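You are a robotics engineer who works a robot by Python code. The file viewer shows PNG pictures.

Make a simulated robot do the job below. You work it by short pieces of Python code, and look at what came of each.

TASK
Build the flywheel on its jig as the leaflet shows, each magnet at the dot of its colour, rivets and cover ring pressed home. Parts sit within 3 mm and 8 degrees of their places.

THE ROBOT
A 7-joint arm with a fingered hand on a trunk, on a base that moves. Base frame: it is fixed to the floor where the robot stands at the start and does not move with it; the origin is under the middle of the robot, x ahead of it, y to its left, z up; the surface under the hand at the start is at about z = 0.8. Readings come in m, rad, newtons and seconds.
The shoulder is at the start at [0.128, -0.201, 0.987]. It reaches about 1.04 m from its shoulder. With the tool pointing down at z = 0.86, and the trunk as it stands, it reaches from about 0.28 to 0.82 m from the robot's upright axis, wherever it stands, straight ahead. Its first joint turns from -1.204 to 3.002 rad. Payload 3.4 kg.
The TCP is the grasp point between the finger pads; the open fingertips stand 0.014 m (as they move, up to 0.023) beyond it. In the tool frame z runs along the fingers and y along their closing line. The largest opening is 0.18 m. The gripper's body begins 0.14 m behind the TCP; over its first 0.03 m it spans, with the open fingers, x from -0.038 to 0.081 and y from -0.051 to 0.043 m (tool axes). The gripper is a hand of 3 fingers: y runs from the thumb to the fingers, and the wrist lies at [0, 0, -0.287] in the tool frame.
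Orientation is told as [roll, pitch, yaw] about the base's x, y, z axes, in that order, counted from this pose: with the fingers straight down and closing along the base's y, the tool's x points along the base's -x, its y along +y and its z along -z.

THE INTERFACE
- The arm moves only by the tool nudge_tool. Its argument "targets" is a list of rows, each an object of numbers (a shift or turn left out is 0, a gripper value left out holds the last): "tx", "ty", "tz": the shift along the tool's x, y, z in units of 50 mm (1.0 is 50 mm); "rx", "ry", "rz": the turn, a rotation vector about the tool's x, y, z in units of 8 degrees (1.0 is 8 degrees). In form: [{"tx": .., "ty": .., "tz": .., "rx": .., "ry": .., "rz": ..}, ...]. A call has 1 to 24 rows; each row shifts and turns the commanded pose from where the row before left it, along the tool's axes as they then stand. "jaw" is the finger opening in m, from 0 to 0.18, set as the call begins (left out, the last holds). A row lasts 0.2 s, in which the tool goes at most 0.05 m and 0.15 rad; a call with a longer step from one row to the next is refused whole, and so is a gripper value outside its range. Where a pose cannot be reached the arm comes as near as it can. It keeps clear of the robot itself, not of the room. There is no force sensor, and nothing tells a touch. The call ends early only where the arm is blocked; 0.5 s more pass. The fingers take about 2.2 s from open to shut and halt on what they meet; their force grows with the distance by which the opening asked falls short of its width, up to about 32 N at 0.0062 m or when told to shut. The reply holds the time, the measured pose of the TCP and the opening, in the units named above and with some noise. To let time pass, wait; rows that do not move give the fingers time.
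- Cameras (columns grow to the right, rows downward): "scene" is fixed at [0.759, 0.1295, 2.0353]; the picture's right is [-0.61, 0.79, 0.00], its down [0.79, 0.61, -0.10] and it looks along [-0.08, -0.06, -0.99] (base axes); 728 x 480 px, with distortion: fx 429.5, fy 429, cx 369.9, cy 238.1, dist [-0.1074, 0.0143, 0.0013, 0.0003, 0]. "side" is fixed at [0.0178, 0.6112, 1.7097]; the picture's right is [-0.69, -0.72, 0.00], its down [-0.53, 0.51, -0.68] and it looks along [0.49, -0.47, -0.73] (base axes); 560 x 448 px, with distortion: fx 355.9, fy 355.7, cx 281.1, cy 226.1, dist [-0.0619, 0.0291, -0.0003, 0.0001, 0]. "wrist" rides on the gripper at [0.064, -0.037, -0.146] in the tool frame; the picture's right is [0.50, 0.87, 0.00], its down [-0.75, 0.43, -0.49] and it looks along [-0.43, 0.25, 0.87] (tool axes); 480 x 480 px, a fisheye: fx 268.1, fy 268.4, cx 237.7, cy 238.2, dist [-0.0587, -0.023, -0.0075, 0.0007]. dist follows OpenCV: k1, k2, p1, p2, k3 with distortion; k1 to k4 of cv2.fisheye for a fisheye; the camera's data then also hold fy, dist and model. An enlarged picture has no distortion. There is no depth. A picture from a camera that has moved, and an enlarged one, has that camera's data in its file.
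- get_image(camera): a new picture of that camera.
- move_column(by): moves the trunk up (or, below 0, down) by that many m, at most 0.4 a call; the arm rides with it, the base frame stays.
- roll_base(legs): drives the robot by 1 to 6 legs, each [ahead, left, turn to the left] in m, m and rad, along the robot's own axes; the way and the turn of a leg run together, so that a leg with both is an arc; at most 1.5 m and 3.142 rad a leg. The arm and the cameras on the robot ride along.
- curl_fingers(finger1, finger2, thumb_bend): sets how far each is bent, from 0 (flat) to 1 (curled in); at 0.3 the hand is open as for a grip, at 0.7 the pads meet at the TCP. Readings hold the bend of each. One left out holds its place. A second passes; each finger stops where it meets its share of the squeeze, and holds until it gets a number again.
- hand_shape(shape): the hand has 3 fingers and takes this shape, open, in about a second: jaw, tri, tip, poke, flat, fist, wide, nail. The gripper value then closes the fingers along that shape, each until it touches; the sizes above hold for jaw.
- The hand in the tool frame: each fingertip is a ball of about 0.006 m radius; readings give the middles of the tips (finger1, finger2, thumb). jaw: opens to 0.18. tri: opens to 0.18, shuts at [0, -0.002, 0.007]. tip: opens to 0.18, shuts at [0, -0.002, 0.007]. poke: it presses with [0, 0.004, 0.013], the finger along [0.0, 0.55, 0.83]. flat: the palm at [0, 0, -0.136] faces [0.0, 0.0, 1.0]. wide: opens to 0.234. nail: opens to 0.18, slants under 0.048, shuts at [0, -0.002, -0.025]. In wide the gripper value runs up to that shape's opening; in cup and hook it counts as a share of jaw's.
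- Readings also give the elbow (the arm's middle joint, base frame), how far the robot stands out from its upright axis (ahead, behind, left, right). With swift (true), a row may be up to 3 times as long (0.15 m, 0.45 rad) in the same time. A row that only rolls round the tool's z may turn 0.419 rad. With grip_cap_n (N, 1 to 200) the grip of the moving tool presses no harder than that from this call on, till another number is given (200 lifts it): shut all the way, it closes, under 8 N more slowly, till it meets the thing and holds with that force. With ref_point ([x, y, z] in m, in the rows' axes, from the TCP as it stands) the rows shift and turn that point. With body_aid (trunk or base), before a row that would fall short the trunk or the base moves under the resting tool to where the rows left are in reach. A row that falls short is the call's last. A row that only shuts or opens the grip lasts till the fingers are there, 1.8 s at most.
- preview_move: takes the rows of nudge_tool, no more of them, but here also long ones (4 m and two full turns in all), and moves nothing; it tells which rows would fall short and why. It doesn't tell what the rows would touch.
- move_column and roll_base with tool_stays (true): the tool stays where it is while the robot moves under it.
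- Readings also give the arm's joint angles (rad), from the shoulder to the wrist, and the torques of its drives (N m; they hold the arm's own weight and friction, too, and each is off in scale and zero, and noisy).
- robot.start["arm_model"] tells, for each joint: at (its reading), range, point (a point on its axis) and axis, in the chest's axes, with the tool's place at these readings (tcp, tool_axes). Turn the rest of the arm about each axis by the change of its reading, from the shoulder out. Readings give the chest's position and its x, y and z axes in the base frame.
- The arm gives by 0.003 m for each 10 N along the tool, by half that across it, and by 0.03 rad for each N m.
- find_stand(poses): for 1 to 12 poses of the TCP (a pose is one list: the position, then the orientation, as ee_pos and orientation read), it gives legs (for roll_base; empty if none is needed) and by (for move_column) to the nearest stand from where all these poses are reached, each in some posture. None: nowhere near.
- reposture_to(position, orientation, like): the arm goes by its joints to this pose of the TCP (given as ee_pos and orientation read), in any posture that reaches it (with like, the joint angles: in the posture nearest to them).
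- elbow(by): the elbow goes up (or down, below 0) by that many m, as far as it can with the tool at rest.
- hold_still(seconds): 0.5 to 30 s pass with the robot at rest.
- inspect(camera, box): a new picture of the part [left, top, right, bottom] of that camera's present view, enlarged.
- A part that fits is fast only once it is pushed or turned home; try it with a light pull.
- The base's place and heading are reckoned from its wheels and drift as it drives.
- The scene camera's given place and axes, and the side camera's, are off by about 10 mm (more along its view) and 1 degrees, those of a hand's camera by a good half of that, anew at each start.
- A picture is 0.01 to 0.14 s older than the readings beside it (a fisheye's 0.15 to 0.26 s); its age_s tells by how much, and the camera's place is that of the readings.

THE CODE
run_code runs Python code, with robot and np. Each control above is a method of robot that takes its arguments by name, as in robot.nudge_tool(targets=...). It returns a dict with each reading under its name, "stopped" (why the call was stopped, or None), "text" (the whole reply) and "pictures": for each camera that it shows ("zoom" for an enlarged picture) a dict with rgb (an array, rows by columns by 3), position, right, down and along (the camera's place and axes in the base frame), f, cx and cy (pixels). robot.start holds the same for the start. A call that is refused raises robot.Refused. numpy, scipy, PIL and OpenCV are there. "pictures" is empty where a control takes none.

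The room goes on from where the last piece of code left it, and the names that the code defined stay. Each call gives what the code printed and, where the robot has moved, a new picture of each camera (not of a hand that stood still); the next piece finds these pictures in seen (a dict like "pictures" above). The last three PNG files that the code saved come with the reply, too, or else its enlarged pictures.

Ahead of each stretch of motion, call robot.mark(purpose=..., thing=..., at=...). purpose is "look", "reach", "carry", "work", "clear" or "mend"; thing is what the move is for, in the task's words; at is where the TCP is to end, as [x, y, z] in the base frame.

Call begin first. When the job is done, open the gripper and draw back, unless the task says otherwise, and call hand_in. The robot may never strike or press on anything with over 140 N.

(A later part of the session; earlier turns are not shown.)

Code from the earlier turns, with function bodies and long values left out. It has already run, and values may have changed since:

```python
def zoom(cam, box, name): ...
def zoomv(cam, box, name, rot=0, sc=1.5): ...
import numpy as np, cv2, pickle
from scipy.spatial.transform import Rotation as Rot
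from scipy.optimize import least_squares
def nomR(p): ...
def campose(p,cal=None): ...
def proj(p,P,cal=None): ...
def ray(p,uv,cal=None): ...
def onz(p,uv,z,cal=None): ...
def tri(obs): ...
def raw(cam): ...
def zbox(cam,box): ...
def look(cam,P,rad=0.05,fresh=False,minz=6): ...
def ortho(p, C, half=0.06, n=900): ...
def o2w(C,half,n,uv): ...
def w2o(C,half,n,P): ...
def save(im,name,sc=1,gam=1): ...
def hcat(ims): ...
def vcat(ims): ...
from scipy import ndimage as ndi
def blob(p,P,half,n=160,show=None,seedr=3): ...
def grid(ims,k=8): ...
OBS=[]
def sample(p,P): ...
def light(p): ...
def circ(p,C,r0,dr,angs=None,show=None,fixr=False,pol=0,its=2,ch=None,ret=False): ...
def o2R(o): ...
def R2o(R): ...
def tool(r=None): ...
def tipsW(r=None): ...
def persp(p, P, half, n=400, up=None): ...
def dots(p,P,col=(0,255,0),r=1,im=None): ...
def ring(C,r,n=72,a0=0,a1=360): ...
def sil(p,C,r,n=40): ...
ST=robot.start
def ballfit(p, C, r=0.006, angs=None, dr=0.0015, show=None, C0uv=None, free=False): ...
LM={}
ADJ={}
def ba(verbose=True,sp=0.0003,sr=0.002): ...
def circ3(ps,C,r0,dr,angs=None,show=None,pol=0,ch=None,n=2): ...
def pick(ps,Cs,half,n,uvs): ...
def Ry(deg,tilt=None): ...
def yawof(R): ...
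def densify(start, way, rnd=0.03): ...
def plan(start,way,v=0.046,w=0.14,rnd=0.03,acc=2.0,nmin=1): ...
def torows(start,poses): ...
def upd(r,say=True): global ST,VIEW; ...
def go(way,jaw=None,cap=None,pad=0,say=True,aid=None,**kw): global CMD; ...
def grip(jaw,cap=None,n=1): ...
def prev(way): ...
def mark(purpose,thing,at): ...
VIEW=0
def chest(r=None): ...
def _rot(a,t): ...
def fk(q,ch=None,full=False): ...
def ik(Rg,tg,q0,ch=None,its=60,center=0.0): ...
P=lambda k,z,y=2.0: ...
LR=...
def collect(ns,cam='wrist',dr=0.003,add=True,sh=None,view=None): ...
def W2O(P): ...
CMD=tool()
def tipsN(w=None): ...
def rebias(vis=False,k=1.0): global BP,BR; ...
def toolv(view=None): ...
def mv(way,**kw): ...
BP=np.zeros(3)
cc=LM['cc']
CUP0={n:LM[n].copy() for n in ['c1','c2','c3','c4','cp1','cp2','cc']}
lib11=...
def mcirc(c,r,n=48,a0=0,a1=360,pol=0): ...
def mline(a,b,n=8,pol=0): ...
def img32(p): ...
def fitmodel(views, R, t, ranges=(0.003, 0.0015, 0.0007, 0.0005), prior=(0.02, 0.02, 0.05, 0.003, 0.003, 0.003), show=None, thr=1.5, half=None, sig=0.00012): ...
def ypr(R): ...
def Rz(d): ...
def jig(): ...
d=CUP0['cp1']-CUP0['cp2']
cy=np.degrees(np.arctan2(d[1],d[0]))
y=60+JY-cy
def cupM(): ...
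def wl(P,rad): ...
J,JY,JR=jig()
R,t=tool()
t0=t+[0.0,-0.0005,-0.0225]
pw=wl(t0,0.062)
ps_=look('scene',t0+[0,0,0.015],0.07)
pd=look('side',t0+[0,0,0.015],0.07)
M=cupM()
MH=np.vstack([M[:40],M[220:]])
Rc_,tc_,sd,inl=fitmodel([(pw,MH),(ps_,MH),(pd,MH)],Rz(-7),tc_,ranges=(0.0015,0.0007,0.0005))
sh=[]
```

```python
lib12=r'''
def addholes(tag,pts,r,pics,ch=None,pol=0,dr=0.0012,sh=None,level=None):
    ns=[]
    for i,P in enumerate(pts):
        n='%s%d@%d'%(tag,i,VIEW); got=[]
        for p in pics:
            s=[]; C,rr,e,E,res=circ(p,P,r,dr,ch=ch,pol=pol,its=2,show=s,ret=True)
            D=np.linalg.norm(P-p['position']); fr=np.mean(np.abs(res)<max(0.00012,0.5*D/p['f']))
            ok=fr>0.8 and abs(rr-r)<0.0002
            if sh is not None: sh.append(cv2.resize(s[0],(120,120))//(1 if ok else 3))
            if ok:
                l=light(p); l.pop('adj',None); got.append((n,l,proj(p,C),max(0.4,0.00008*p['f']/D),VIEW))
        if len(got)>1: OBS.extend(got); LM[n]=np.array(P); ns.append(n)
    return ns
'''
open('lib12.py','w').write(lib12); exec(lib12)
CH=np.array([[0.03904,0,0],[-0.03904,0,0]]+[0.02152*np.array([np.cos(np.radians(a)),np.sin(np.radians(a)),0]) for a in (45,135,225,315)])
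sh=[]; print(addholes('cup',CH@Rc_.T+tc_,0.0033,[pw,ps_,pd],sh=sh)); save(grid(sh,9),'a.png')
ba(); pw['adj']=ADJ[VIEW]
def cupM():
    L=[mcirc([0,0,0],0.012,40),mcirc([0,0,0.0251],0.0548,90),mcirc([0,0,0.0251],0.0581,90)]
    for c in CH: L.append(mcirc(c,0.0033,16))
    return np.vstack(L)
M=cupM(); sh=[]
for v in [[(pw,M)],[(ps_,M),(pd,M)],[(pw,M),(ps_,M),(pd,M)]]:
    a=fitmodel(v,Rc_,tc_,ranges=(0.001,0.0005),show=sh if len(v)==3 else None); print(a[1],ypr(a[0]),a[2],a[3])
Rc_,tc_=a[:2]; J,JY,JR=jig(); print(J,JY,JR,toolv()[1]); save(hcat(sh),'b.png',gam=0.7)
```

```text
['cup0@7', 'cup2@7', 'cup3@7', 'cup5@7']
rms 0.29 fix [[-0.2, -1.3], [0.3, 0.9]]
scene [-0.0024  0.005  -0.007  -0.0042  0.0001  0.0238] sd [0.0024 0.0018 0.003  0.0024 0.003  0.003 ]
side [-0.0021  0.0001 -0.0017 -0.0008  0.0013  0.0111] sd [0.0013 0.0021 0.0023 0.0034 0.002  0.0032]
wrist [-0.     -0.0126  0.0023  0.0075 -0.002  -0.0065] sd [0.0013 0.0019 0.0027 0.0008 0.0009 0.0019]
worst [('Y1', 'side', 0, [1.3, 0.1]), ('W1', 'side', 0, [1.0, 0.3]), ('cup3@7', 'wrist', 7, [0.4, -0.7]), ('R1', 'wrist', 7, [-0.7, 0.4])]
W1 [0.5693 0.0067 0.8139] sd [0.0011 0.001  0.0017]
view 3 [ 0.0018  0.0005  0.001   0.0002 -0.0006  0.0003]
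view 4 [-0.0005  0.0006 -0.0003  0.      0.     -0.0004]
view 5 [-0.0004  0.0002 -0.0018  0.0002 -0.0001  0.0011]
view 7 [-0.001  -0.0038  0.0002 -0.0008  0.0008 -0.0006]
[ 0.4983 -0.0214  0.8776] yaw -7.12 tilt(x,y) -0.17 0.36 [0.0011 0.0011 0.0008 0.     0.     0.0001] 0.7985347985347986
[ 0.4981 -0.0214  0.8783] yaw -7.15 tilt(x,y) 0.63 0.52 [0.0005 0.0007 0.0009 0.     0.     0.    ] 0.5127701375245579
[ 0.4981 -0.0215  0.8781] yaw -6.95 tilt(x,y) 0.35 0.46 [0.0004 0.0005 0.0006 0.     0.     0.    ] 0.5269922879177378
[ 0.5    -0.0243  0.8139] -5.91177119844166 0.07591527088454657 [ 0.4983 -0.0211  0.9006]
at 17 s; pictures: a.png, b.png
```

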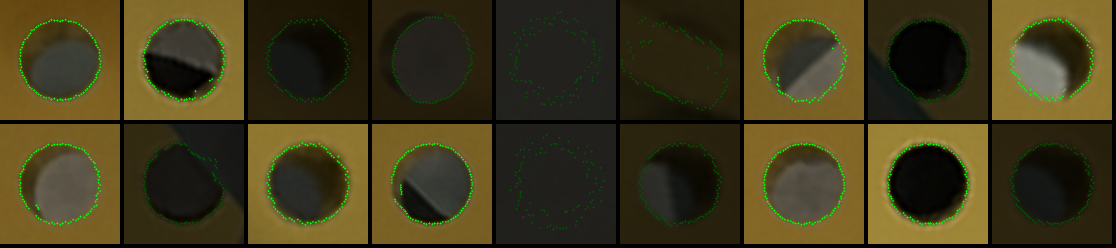

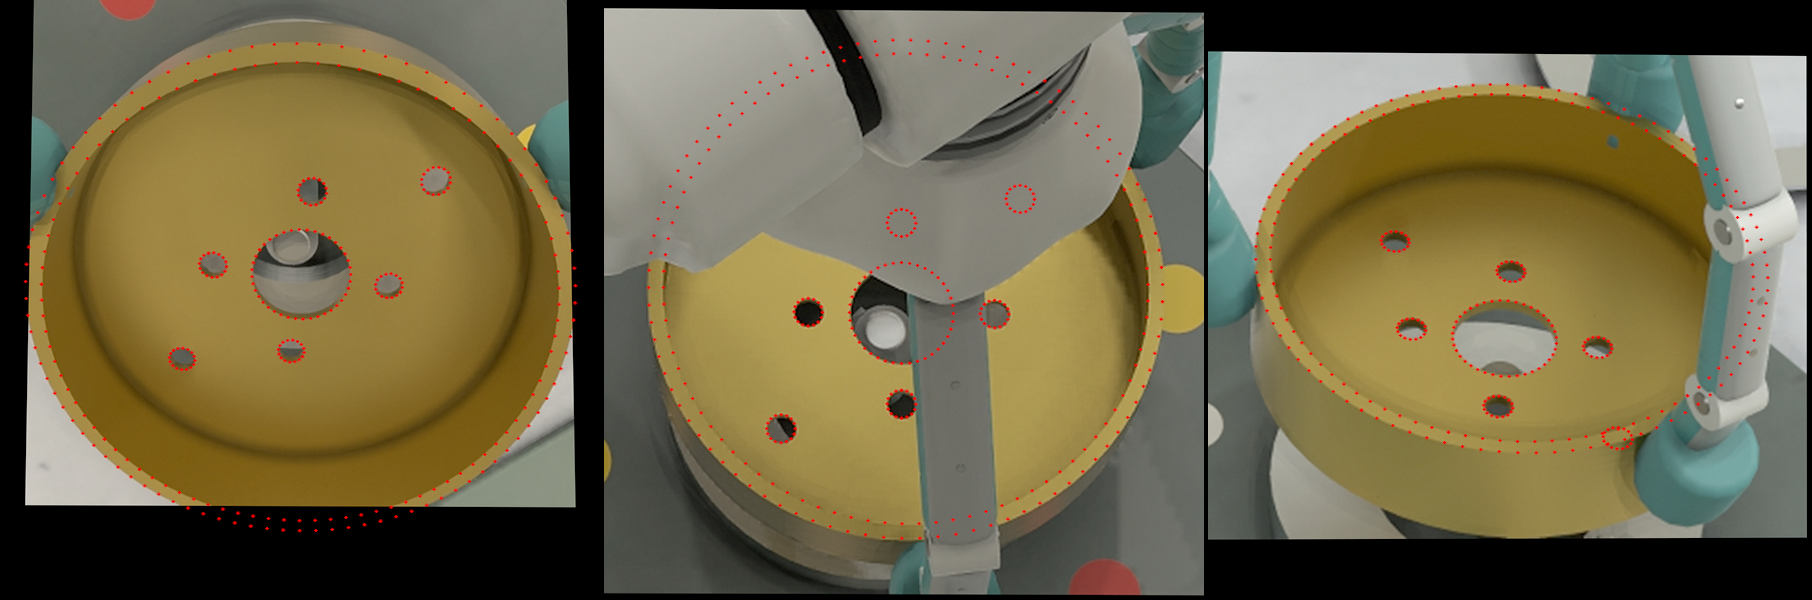

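```python
lib13=r'''
def corr(Ro,to,Rg,tg,base=None):
    # commanded pose that takes a held thing from (Ro,to) to (Rg,tg)
    Rc,tc=CMD if base is None else base; D=Rg@Ro.T
    t=tc+BP
    return (np.array(tg)+D@(t-to)-BP, D@Rc)
'''
open('lib13.py','w').write(lib13); exec(lib13)
rebias(vis=True)
Rm=Rz(-7.05)@Rot.from_rotvec(np.radians([-0.4,0.25,0])).as_matrix()
p1,R1=corr(Rm,np.array([0.4981,-0.0214,0.878]),Rz(JY),[J[0],J[1],0.8445])
r=go([(p1+[0,0,0.018],R1,0.4),(p1,R1,0.3)],rnd=0.005)
print(collect(['W1','Y1','R1','W2','Y2','R2','k1','k4'],dr=0.003)); ba(False); J,JY,JR=jig()
t0=np.array([J[0],J[1],0.8445])
pw=wl(t0+[0,0,0.01],0.065); ps_=look('scene',t0+[0,0,0.015],0.07); pd=look('side',t0+[0,0,0.015],0.07)
sh=[]
for v in [[(pw,M)],[(ps_,M),(pd,M)],[(pw,M),(ps_,M),(pd,M)]]:
    a=fitmodel(v,Rz(JY),t0,ranges=(0.0016,0.001,0.0005),show=sh if len(v)==3 else None); print(a[1],ypr(a[0]),a[2],a[3])
Rc_,tc_=a[:2]; print(J,JY); save(hcat(sh),'b.png',gam=0.7)
```

```text
t=18.0 pos [ 0.5017 -0.0255  0.8665] yaw 17.13 | err mm [-1.4  1.1  2.4] mrad [-2.1 -1.7  2.4] w 0.1078 stop None
   q [2.011, 0.801, -1.852, 2.157, -1.433, 1.401, 2.592] tips [[54.0, 31.9, 7.5], [-52.9, 31.8, 6.5], [0.1, -58.4, 7.6]] bend [0.45, 0.45, 0.48]
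{'R1': [-0.97, -0.05], 'W2': [-0.33, -0.56], 'k4': [-2.45, -3.09]}
[ 0.4992 -0.0242  0.8455] yaw -5.78 tilt(x,y) -0.45 -0.07 [0.001  0.001  0.0008 0.     0.     0.0001] 0.75
[ 0.4995 -0.024   0.8439] yaw -5.66 tilt(x,y) 0.02 0.23 [0.0006 0.0007 0.0009 0.     0.     0.    ] 0.46653543307086615
[ 0.4996 -0.0238  0.8442] yaw -5.81 tilt(x,y) -0.74 -0.17 [0.0006 0.0006 0.0006 0.     0.     0.    ] 0.35853658536585364
[ 0.4996 -0.0242  0.8136] -5.882298396835201
at 18 s; pictures: scene, wrist, side, b.png
```

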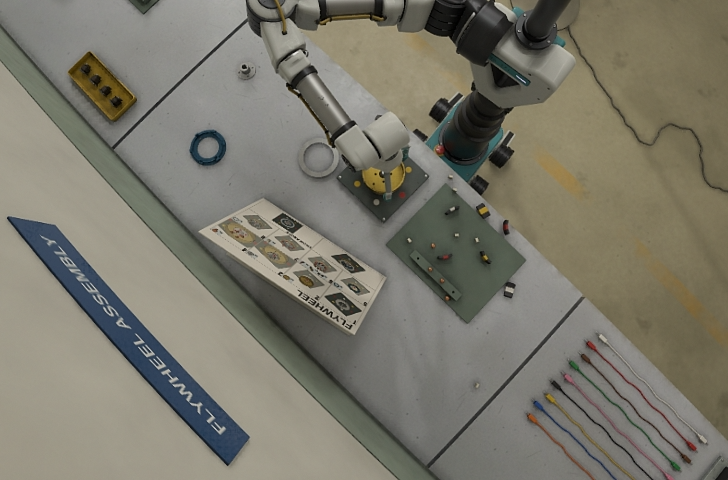

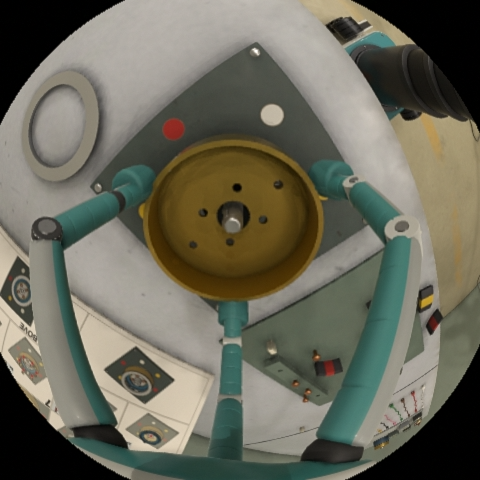

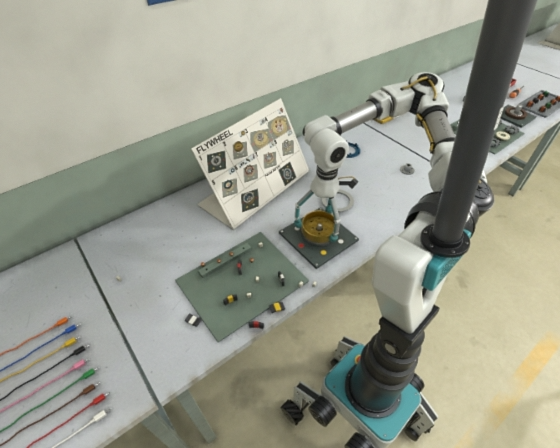

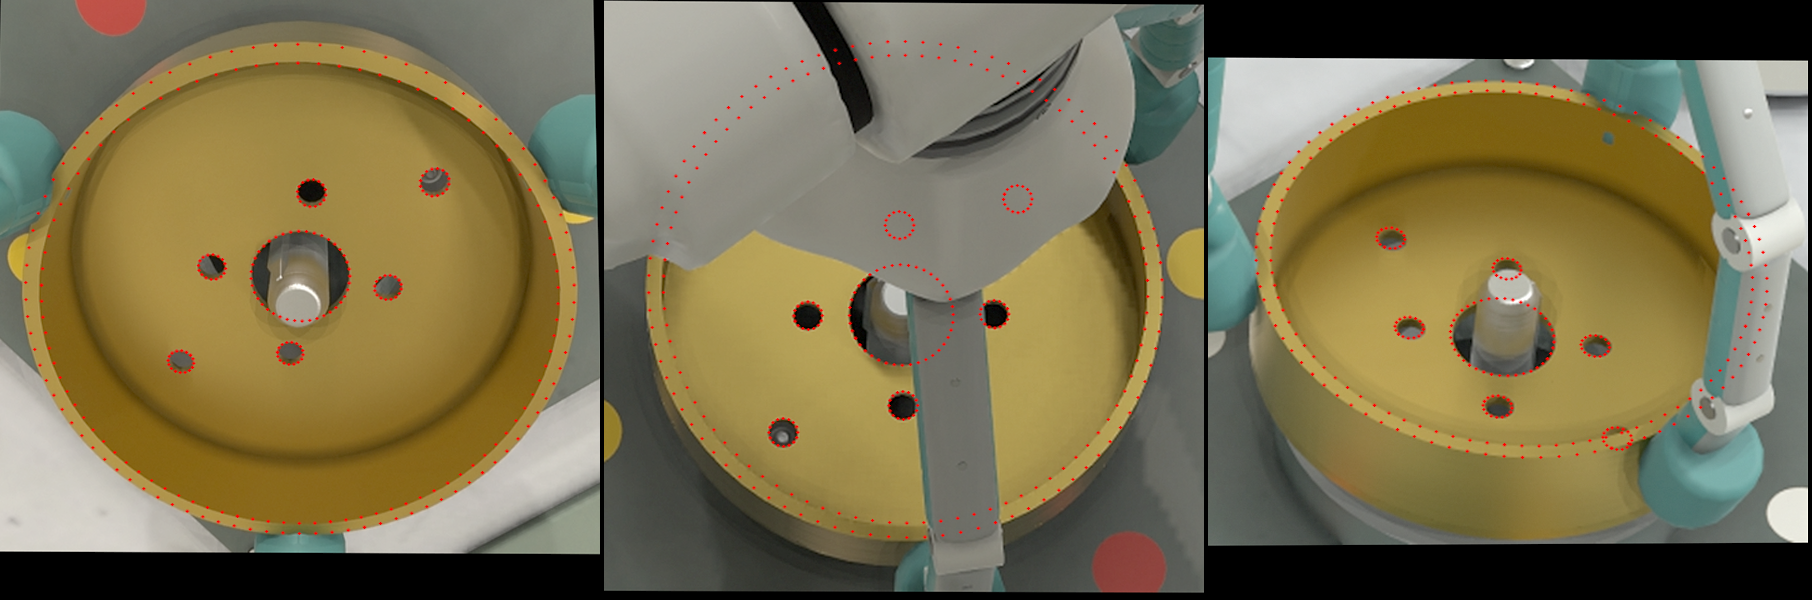

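```python
r=go([(CMD[1]+[0,-0.0002,-0.0165],CMD[0],0.15)])
t0=np.array([J[0],J[1],0.828])
ps_=look('scene',t0+[0,0,0.015],0.07); pd=look('side',t0+[0,0,0.015],0.07); sh=[]
a=fitmodel([(ps_,M),(pd,M)],Rz(JY),t0,ranges=(0.0016,0.001,0.0005),show=sh); print(a[1],ypr(a[0]),a[2],a[3])
save(hcat(sh+[wl(t0,0.05)]),'b.png',gam=0.7)
```

```text
t=18.9 pos [ 0.5006 -0.024   0.8509] yaw 16.90 | err mm [-2.5  2.8  3.3] mrad [ 0.5  0.1 -1.6] w 0.1078 stop None
   q [1.984, 0.798, -1.864, 2.157, -1.468, 1.382, 2.599] tips [[53.6, 31.3, 6.9], [-52.9, 31.8, 6.5], [0.1, -58.4, 7.6]] bend [0.45, 0.45, 0.48]
[ 0.5    -0.0239  0.8282] yaw -5.75 tilt(x,y) -0.05 0.25 [0.0005 0.0006 0.0008 0.     0.     0.    ] 0.5128712871287129
at 19 s; pictures: scene, wrist, side, b.png
```

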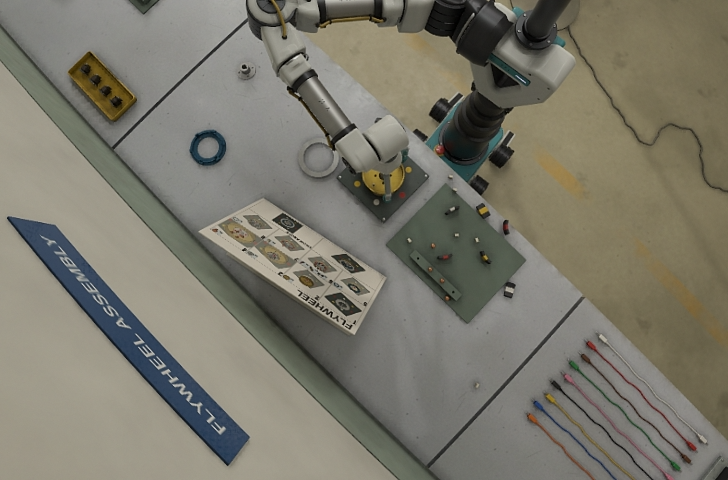

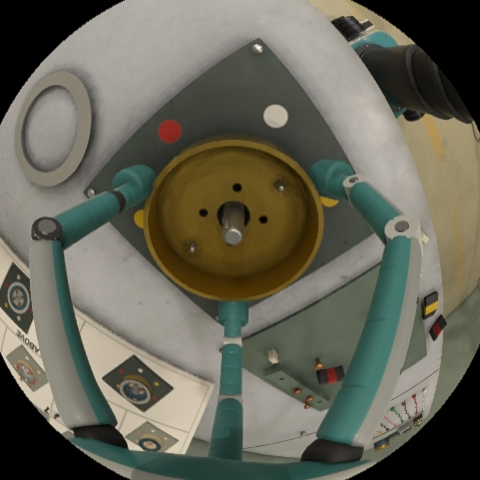

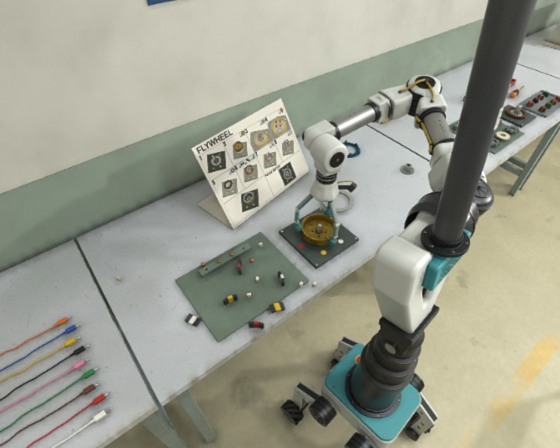

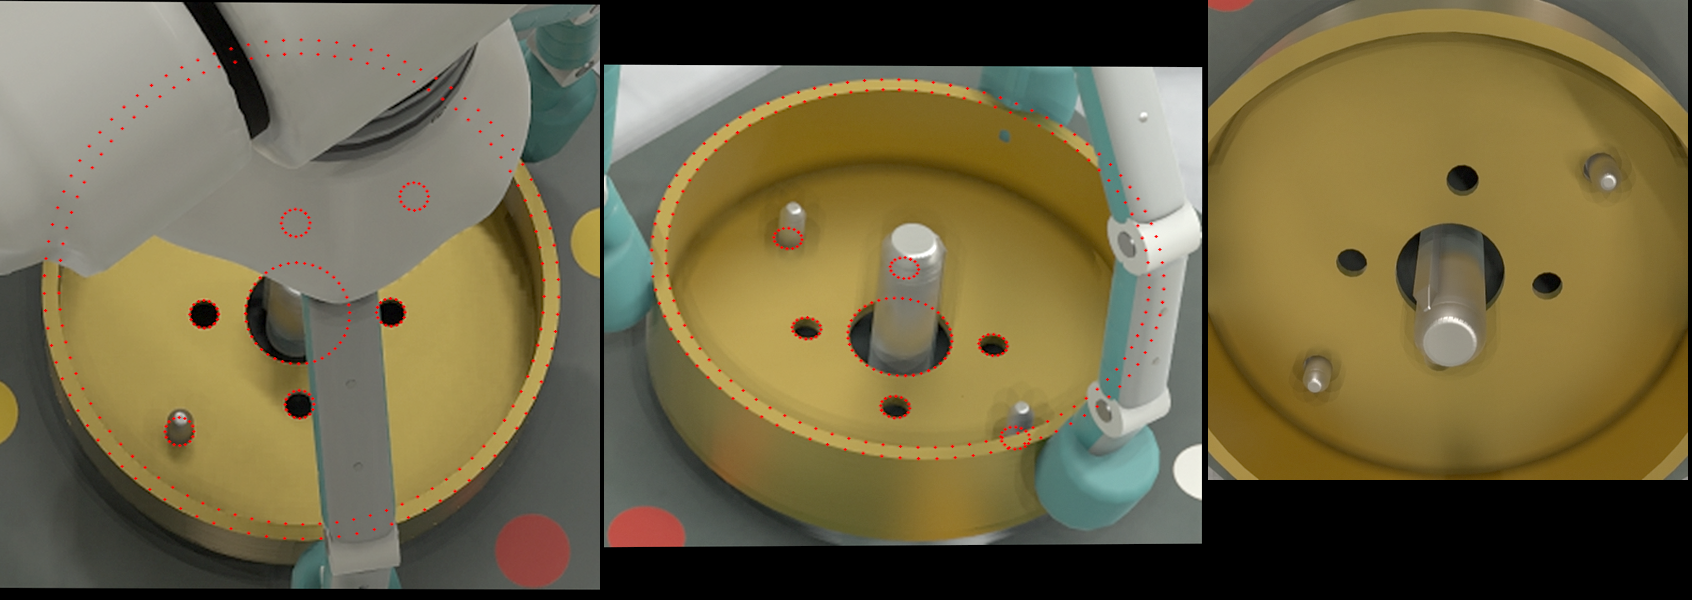

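```python
mark('clear','flywheel cup',[J[0],J[1],0.90])
r=grip(0.135)
ht=LM['ht']; print(ht)
t=CMD[1]+BP
r=mv([(t+[0,0,0.045],Ry(17),0.7)],say=False)
mark('reach','hub',[ht[0],ht[1],0.826])
r=mv([([0.497,-0.12,0.915],Ry(13)),([ht[0],ht[1],0.885],Ry(-3.5))],jaw=0.055)
sh=[]; print(collect(['W1','Y1','R1','W2','Y2','R2','h1','h4','ht'],dr=0.003,sh=sh)); ba()
T=tipsW(); ims=[]
for c in ['side','scene']:
    p=look(c,T.mean(0),0.09); q=persp(p,T.mean(0)+[0,0,0.0],0.09,700,up=[0,0,1])
    ims.append(dots(q,np.vstack([sil(q,T[i],0.006) for i in range(3)]),(255,0,0)))
save(vcat([hcat(ims),grid(sh,10)]),'a.png')
```

```text
t=20.1 pos [ 0.5008 -0.0244  0.8505] yaw 17.02 | err mm [-2.3  2.4  2.9] mrad [ 0.1 -2.1  0.4] w 0.1378 stop None
   q [1.981, 0.799, -1.864, 2.157, -1.47, 1.382, 2.597] tips [[65.1, 36.9, 8.1], [-63.9, 36.6, 7.6], [0.4, -74.8, 8.5]] bend [0.4, 0.4, 0.39]
[ 0.4917 -0.5543  0.8271]
t=24.7 pos [ 0.4924 -0.5564  0.8829] yaw -3.15 | err mm [-2.3  0.4  0.9] mrad [ 1.6 -1.7  5.5] w 0.0544 stop None
   q [2.044, 1.717, -1.712, 1.487, -1.637, 1.749, 1.395] tips [[27.9, 17.6, 7.2], [-30.0, 17.4, 7.2], [0.3, -34.0, 9.0]] bend [0.58, 0.58, 0.58]
{'h4': [-0.22, -1.47], 'ht': [-0.32, -1.41]}
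rms 0.29 fix [[-0.7, -1.3], [-0.2, 0.8]]
scene [-0.0018  0.0045 -0.0074 -0.0029  0.0008  0.0217] sd [0.0023 0.0018 0.0015 0.0022 0.0029 0.0023]
side [-0.0019  0.0003 -0.0023 -0.001   0.0024  0.0084] sd [0.0013 0.0014 0.0013 0.002  0.0019 0.0022]
wrist [ 0.0005 -0.0126  0.002   0.0082 -0.002  -0.0073] sd [0.0012 0.0014 0.0016 0.0006 0.0008 0.0015]
worst [('Y1', 'side', 0, [1.2, 0.1]), ('W1', 'side', 0, [1.0, 0.2]), ('cup3@7', 'wrist', 7, [0.4, -0.7]), ('cup0@7', 'wrist', 7, [0.7, 0.2])]
W1 [0.5686 0.0071 0.8135] sd [0.0008 0.0008 0.0015]
view 5 [-0.0007  0.0002 -0.0017  0.0001 -0.0003  0.0006]
view 7 [-0.001  -0.0037  0.0003 -0.0009  0.0009 -0.0011]
view 8 [-0.     -0.0004 -0.0003  0.0003  0.0004  0.0013]
view 12 [ 0.0004 -0.      0.0002  0.0001  0.0003  0.0002]
at 25 s; pictures: scene, wrist, side, a.png
```

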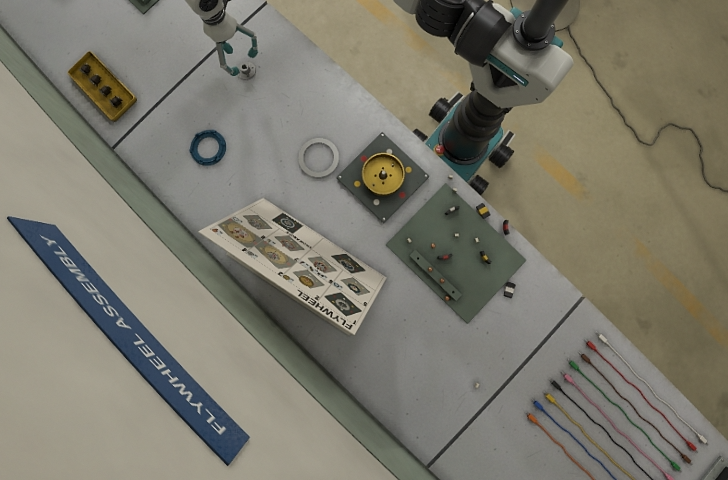

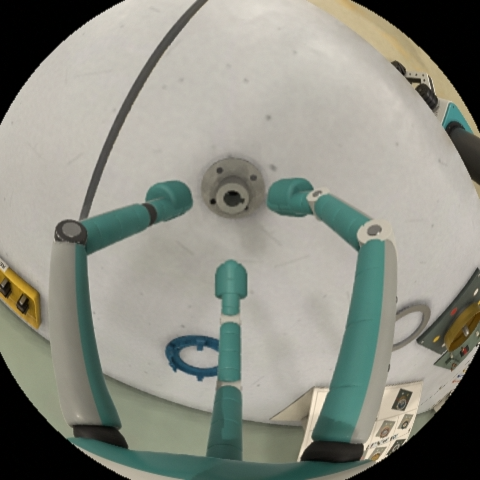

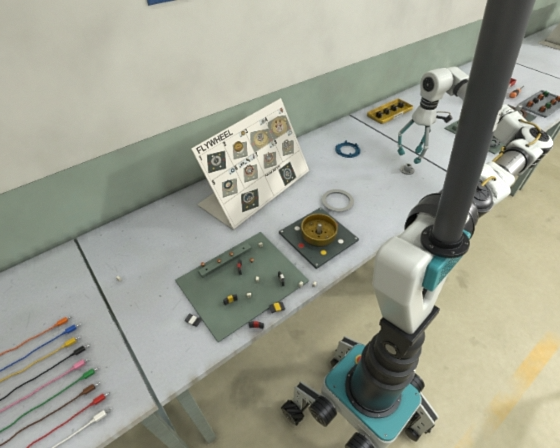

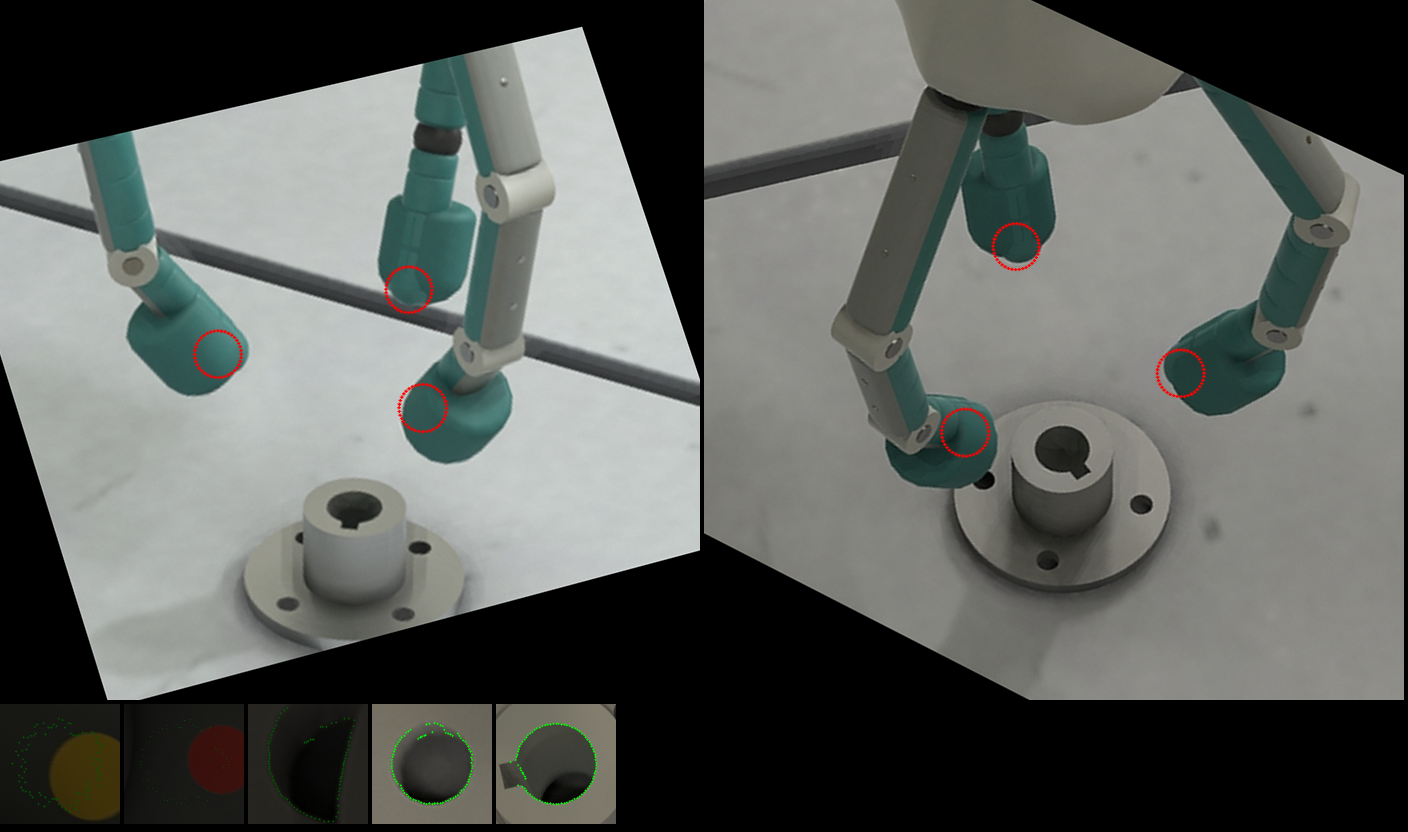

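```python
HH=np.array([0.0215*np.array([np.cos(np.radians(a)),np.sin(np.radians(a)),0]) for a in (45,135,225,315)])
def hubM(rf=0.029,rb=0.0134,hb=0.022):
    L=[mcirc([0,0,0],rf,60),mcirc([0,0,hb],rb,40),mcirc([0,0,hb],0.0073,24,25,335)]
    for c in HH: L.append(mcirc(c,0.00298,14))
    L+=[mline([0.0072,0.0022,hb],[0.0102,0.0022,hb],3),mline([0.0072,-0.0022,hb],[0.0102,-0.0022,hb],3),mline([0.0102,-0.002,hb],[0.0102,0.002,hb],3)]
    return np.vstack(L)
ht=LM['ht']; t0=ht-[0,0,0.022]
pw=wl(t0+[0,0,0.01],0.035); ps_=look('scene',t0,0.04); pd=look('side',t0,0.04)
print(circ3([pw,ps_,pd],t0,0.029,0.001)); print(circ3([pw,ps_,pd],ht,0.0134,0.001))
sh=[]; MHb=hubM()
Rh,th,sd,inl=fitmodel([(p,MHb) for p in (pw,ps_,pd)],Rz(103.4),t0,ranges=(0.0012,0.0007,0.0005),show=sh,prior=(0.002,0.002,0.05,.003,.003,.003)); print(th,ypr(Rh),sd,inl)
save(hcat(sh),'a.png',gam=0.8); print(toolv()[1],CMD[1])
```

```text
(array([ 0.4912, -0.5549,  0.8049]), array([0.0291, 0.029 , 0.029 ]), array([0.0001, 0.0001, 0.0001]), array([0.    , 0.    , 0.0001]))
(array([ 0.4912, -0.5549,  0.827 ]), array([0.0135, 0.0135, 0.0135]), array([0., 0., 0.]), array([0.    , 0.    , 0.0001]))
[ 0.4912 -0.5549  0.805 ] yaw 103.35 tilt(x,y) -0.05 0.07 [0.0007 0.0007 0.0009 0.     0.     0.    ] 0.8097928436911488
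[ 0.4924 -0.556   0.8831] [ 0.4947 -0.5568  0.882 ]
at 25 s; pictures: a.png
```

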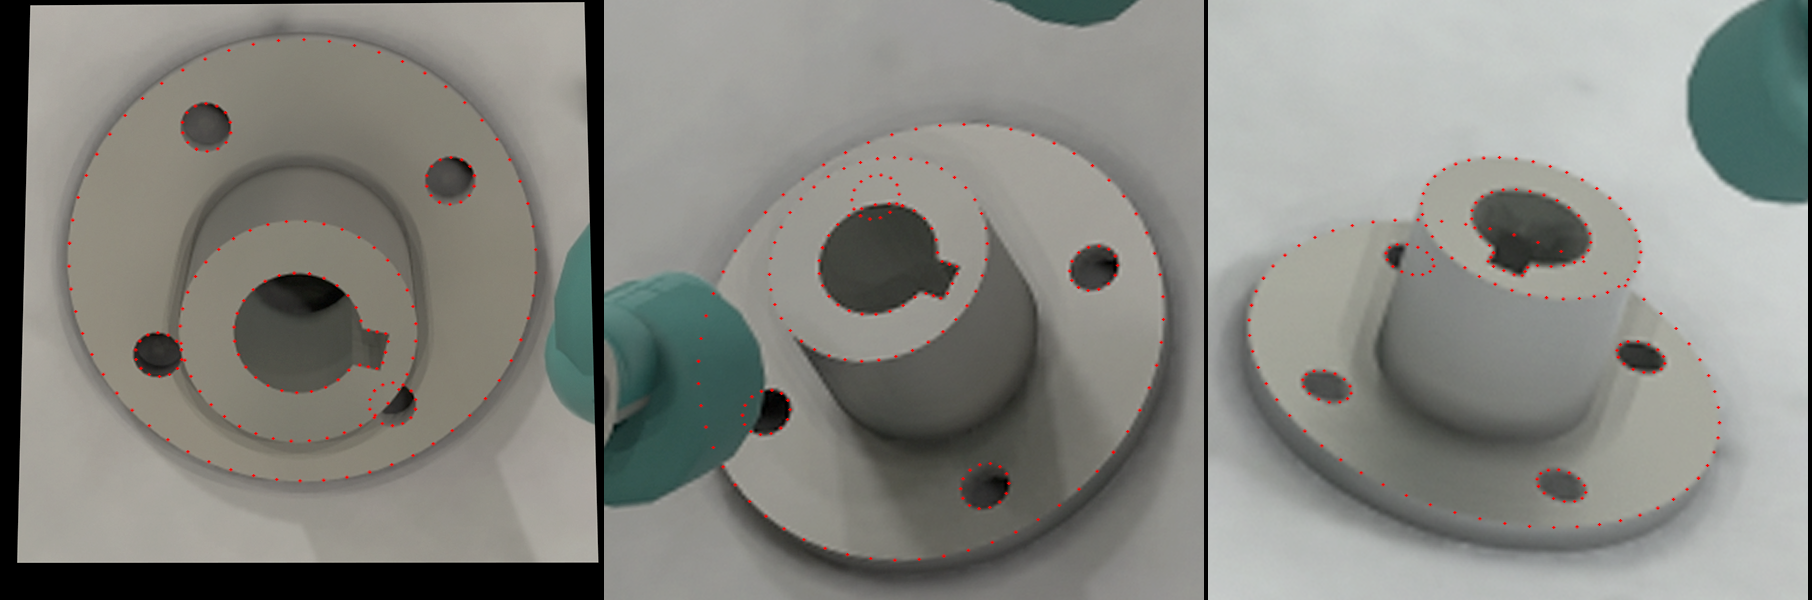

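```python
rebias(vis=True)
for n in ['h1','h4','ht']: LR.pop(n,None)
r=mv([([th[0],th[1],0.8215],Ry(-3.5),0.5)],jaw=0.046)
q0=ST['joint torques']; p0=wl(th+[0,0,0.01],0.045)
r=grip(0.015,cap=10); print(q0,ST['joint torques'])
T=tipsW(); ims=[]
for c in ['side','scene']:
    p=look(c,th,0.06); q=persp(p,th+[0,0,0.01],0.055,700,up=[0,0,1])
    ims.append(dots(q,np.vstack([sil(q,T[i],0.006) for i in range(3)]),(255,0,0)))
save(hcat(ims),'a.png'); p1=wl(th+[0,0,0.01],0.045); save(hcat([p0,p1]),'b.png',1.7)
```

```text
t=26.1 pos [ 0.492  -0.5544  0.8215] yaw -3.84 | err mm [-1.4  1.3  1.1] mrad [ 2.8 -3.8 -0.2] w 0.0459 stop None
   q [1.953, 1.731, -1.791, 1.504, -1.616, 1.58, 1.414] tips [[25.4, 14.5, 7.7], [-25.2, 15.5, 6.6], [-0.1, -29.5, 6.9]] bend [0.6, 0.6, 0.6]
t=27.8 pos [ 0.492  -0.5545  0.821 ] yaw -3.72 | err mm [-1.4  1.2  0.6] mrad [ 0.7 -5.7  1.8] w 0.0254 stop None
   q [1.951, 1.733, -1.791, 1.506, -1.618, 1.58, 1.415] tips [[15.2, 8.5, 6.5], [-15.1, 9.1, 6.4], [-0.6, -16.1, 6.0]] bend [0.65, 0.65, 0.65]
[5.82, -5.48, 9.7, 0.76, 0.7, 0.1, 0.12] [7.11, -6.65, 11.08, 0.45, 0.94, 0.24, 0.08]
at 28 s; pictures: scene, wrist, side, a.png, b.png
```

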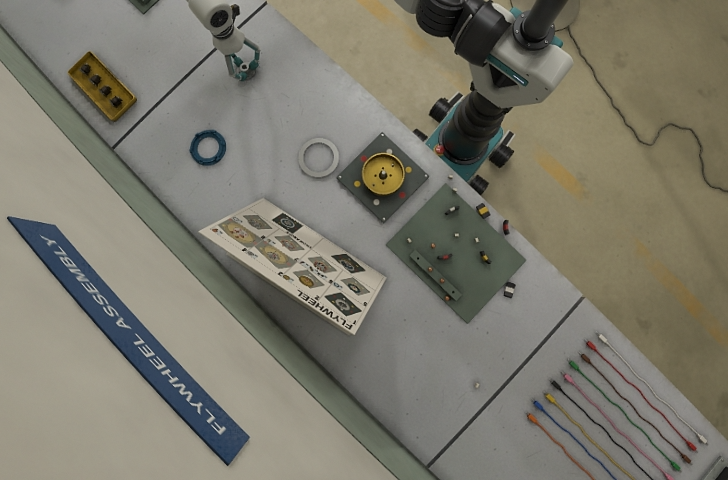

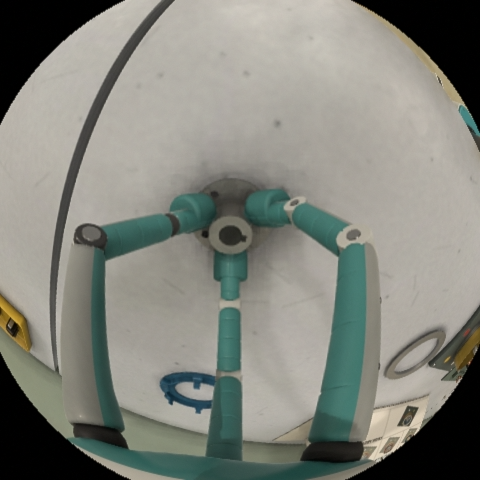

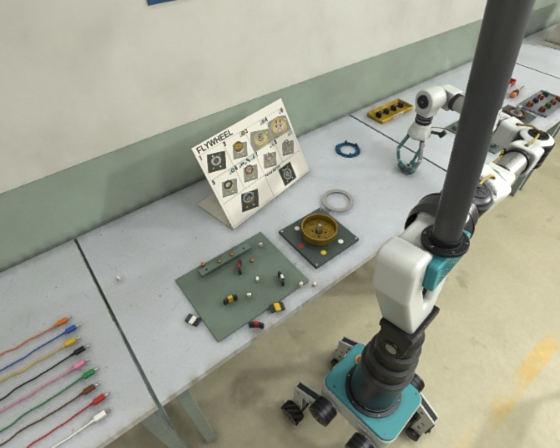

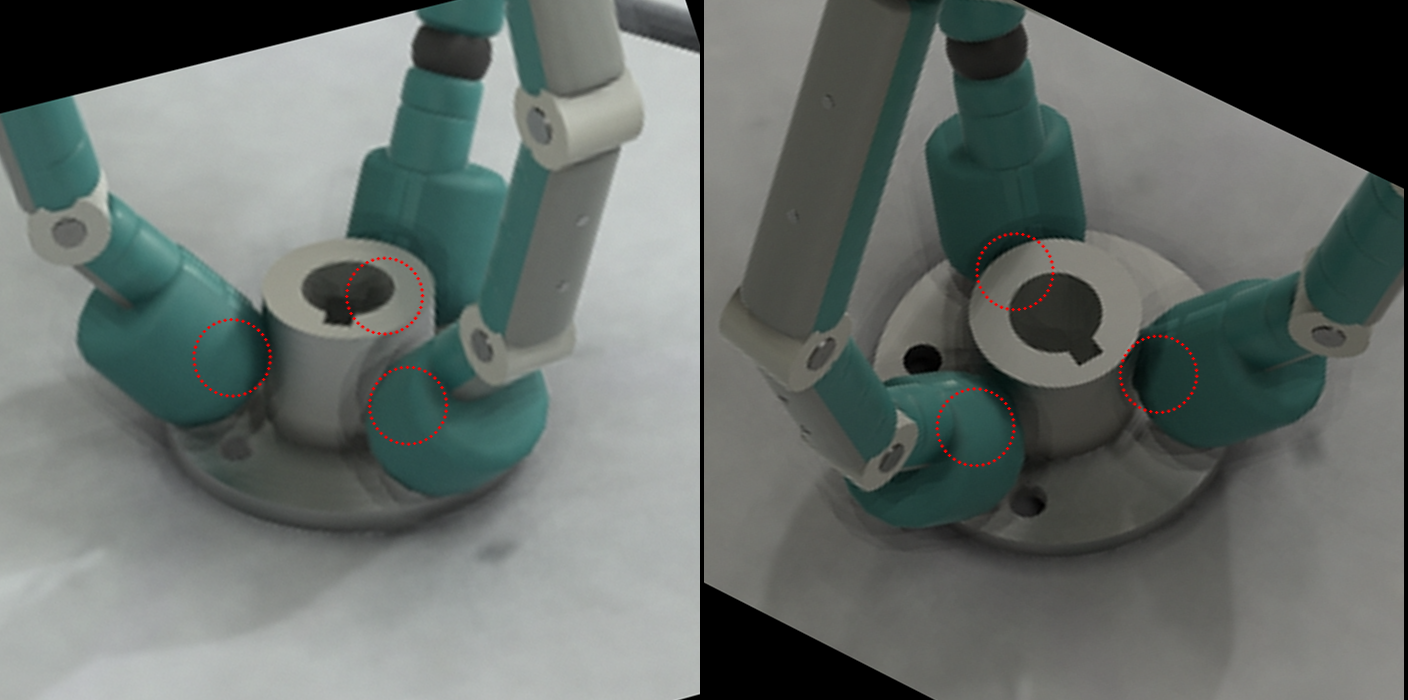

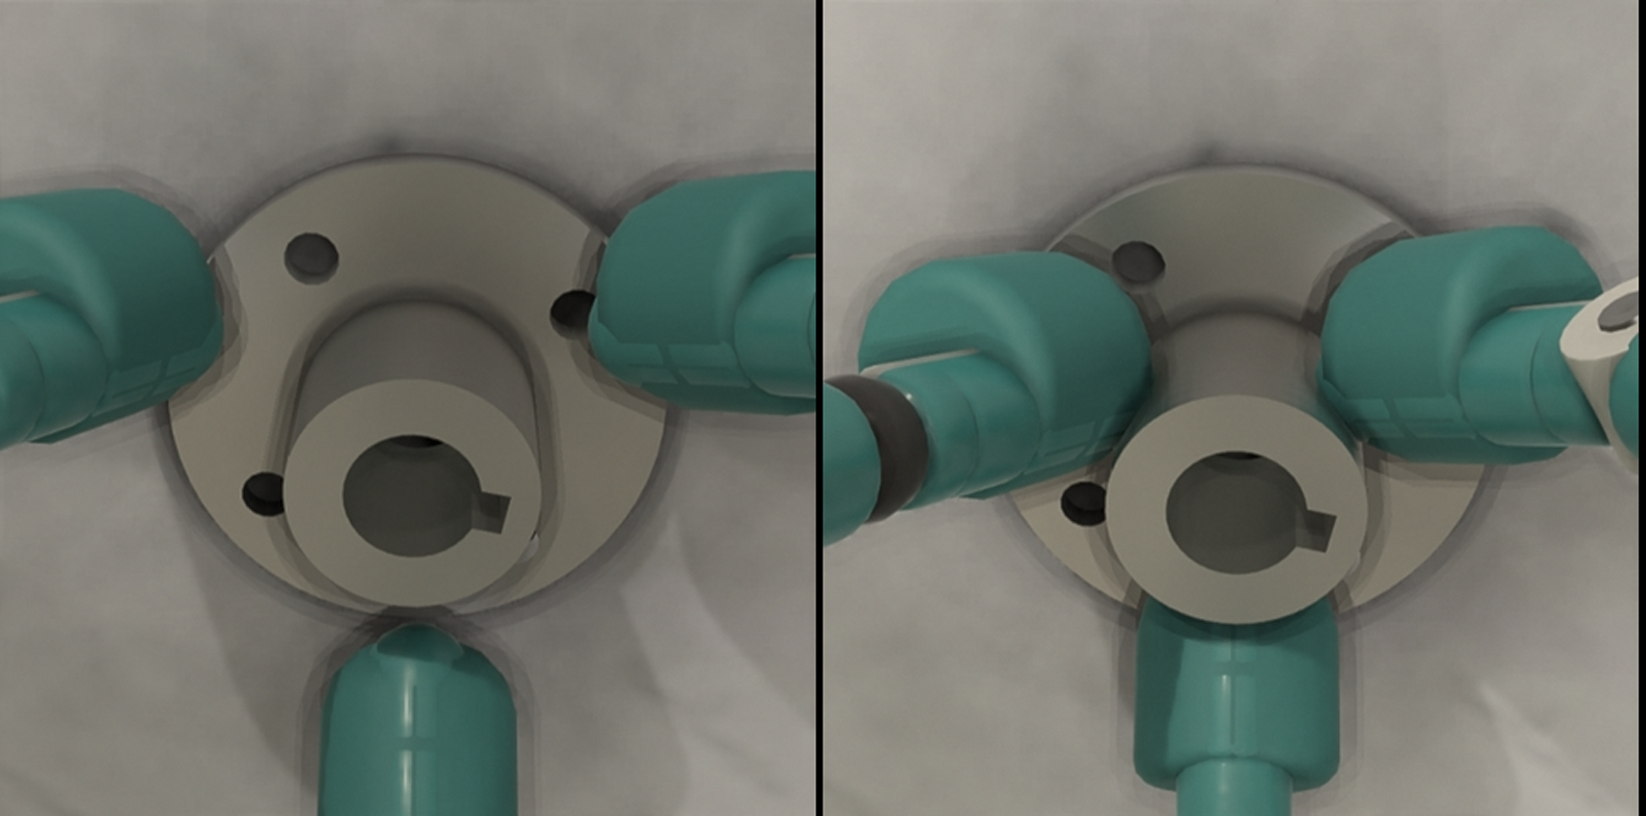

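```python
J,JY,JR=jig()
rot=(JY-90+360)-103.35; y=-3.5+rot; print(y)
mark('carry','hub',[J[0],J[1],0.849])
r=mv([([th[0],th[1]+0.01,0.875],Ry(5),0.7),([J[0]-0.003,J[1]-0.08,0.915],Ry(y-22)),([J[0],J[1],0.893],Ry(y),0.8)],rnd=0.04)
sh=[]; print(collect(['W1','Y1','R1','W2','Y2','R2','k1','k4'],dr=0.004,sh=sh)); ba(); J,JY,JR=jig()
R,t=toolv(); t0=t-[0,0,0.0163]
pw=wl(t0+[0,0,0.01],0.035); ps_=look('scene',t0,0.05); pd=look('side',t0,0.05)
sh=[]
Rh2,th2,sd,inl=fitmodel([(p,MHb) for p in (pw,ps_,pd)],Rz(JY-90),t0,ranges=(0.002,0.0012,0.0007,0.0005),show=sh,half=0.05); print(th2,ypr(Rh2),sd,inl,J,JY-90)
save(hcat(sh),'a.png',gam=0.8)
```

```text
157.2609108071912
t=33.8 pos [ 0.4996 -0.024   0.8948] yaw 156.93 | err mm [-1.9  0.8  2.9] mrad [-2.5 -2.  -0. ] w 0.0253 stop None
   q [1.963, 0.808, -1.676, 2.15, -1.391, 1.546, 0.162] tips [[15.2, 8.5, 6.5], [-15.1, 9.1, 6.4], [-0.6, -16.1, 6.0]] bend [0.65, 0.65, 0.65]
{'W1': [2.05, -0.93], 'Y1': [2.11, -1.26], 'R2': [1.76, -0.8]}
rms 0.28 fix [[-0.2, -1.2], [0.3, 0.9]]
scene [-0.0022  0.0047 -0.0066 -0.004   0.0009  0.0226] sd [0.0023 0.0018 0.0014 0.0022 0.0028 0.0022]
side [-0.002   0.0005 -0.0015 -0.0018  0.0018  0.0099] sd [0.0013 0.0013 0.0012 0.0017 0.0018 0.002 ]
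wrist [ 0.0001 -0.0129  0.0028  0.0076 -0.002  -0.0064] sd [0.0012 0.0014 0.0014 0.0005 0.0007 0.0012]
worst [('Y1', 'side', 0, [1.2, 0.0]), ('W1', 'side', 0, [1.1, 0.3]), ('cup3@7', 'wrist', 7, [0.4, -0.7]), ('cup0@7', 'wrist', 7, [0.7, 0.2])]
W1 [0.5696 0.0069 0.8131] sd [0.0005 0.0005 0.0014]
view 7 [-0.001  -0.0038  0.0003 -0.0007  0.0008 -0.001 ]
view 8 [-0.0001 -0.0006 -0.0003  0.0004  0.0003  0.0015]
view 12 [ 0.0007  0.0001  0.0005 -0.0001  0.0008  0.0002]
view 15 [-0.0001  0.     -0.0009 -0.0005  0.0003 -0.0007]
[ 0.4991 -0.0257  0.8787] yaw -97.95 tilt(x,y) -0.51 -0.46 [0.0009 0.001  0.0014 0.     0.     0.    ] 0.5710843373493976 [ 0.5002 -0.0241  0.8131] -95.93235438904074
at 34 s; pictures: scene, wrist, side, a.png
```

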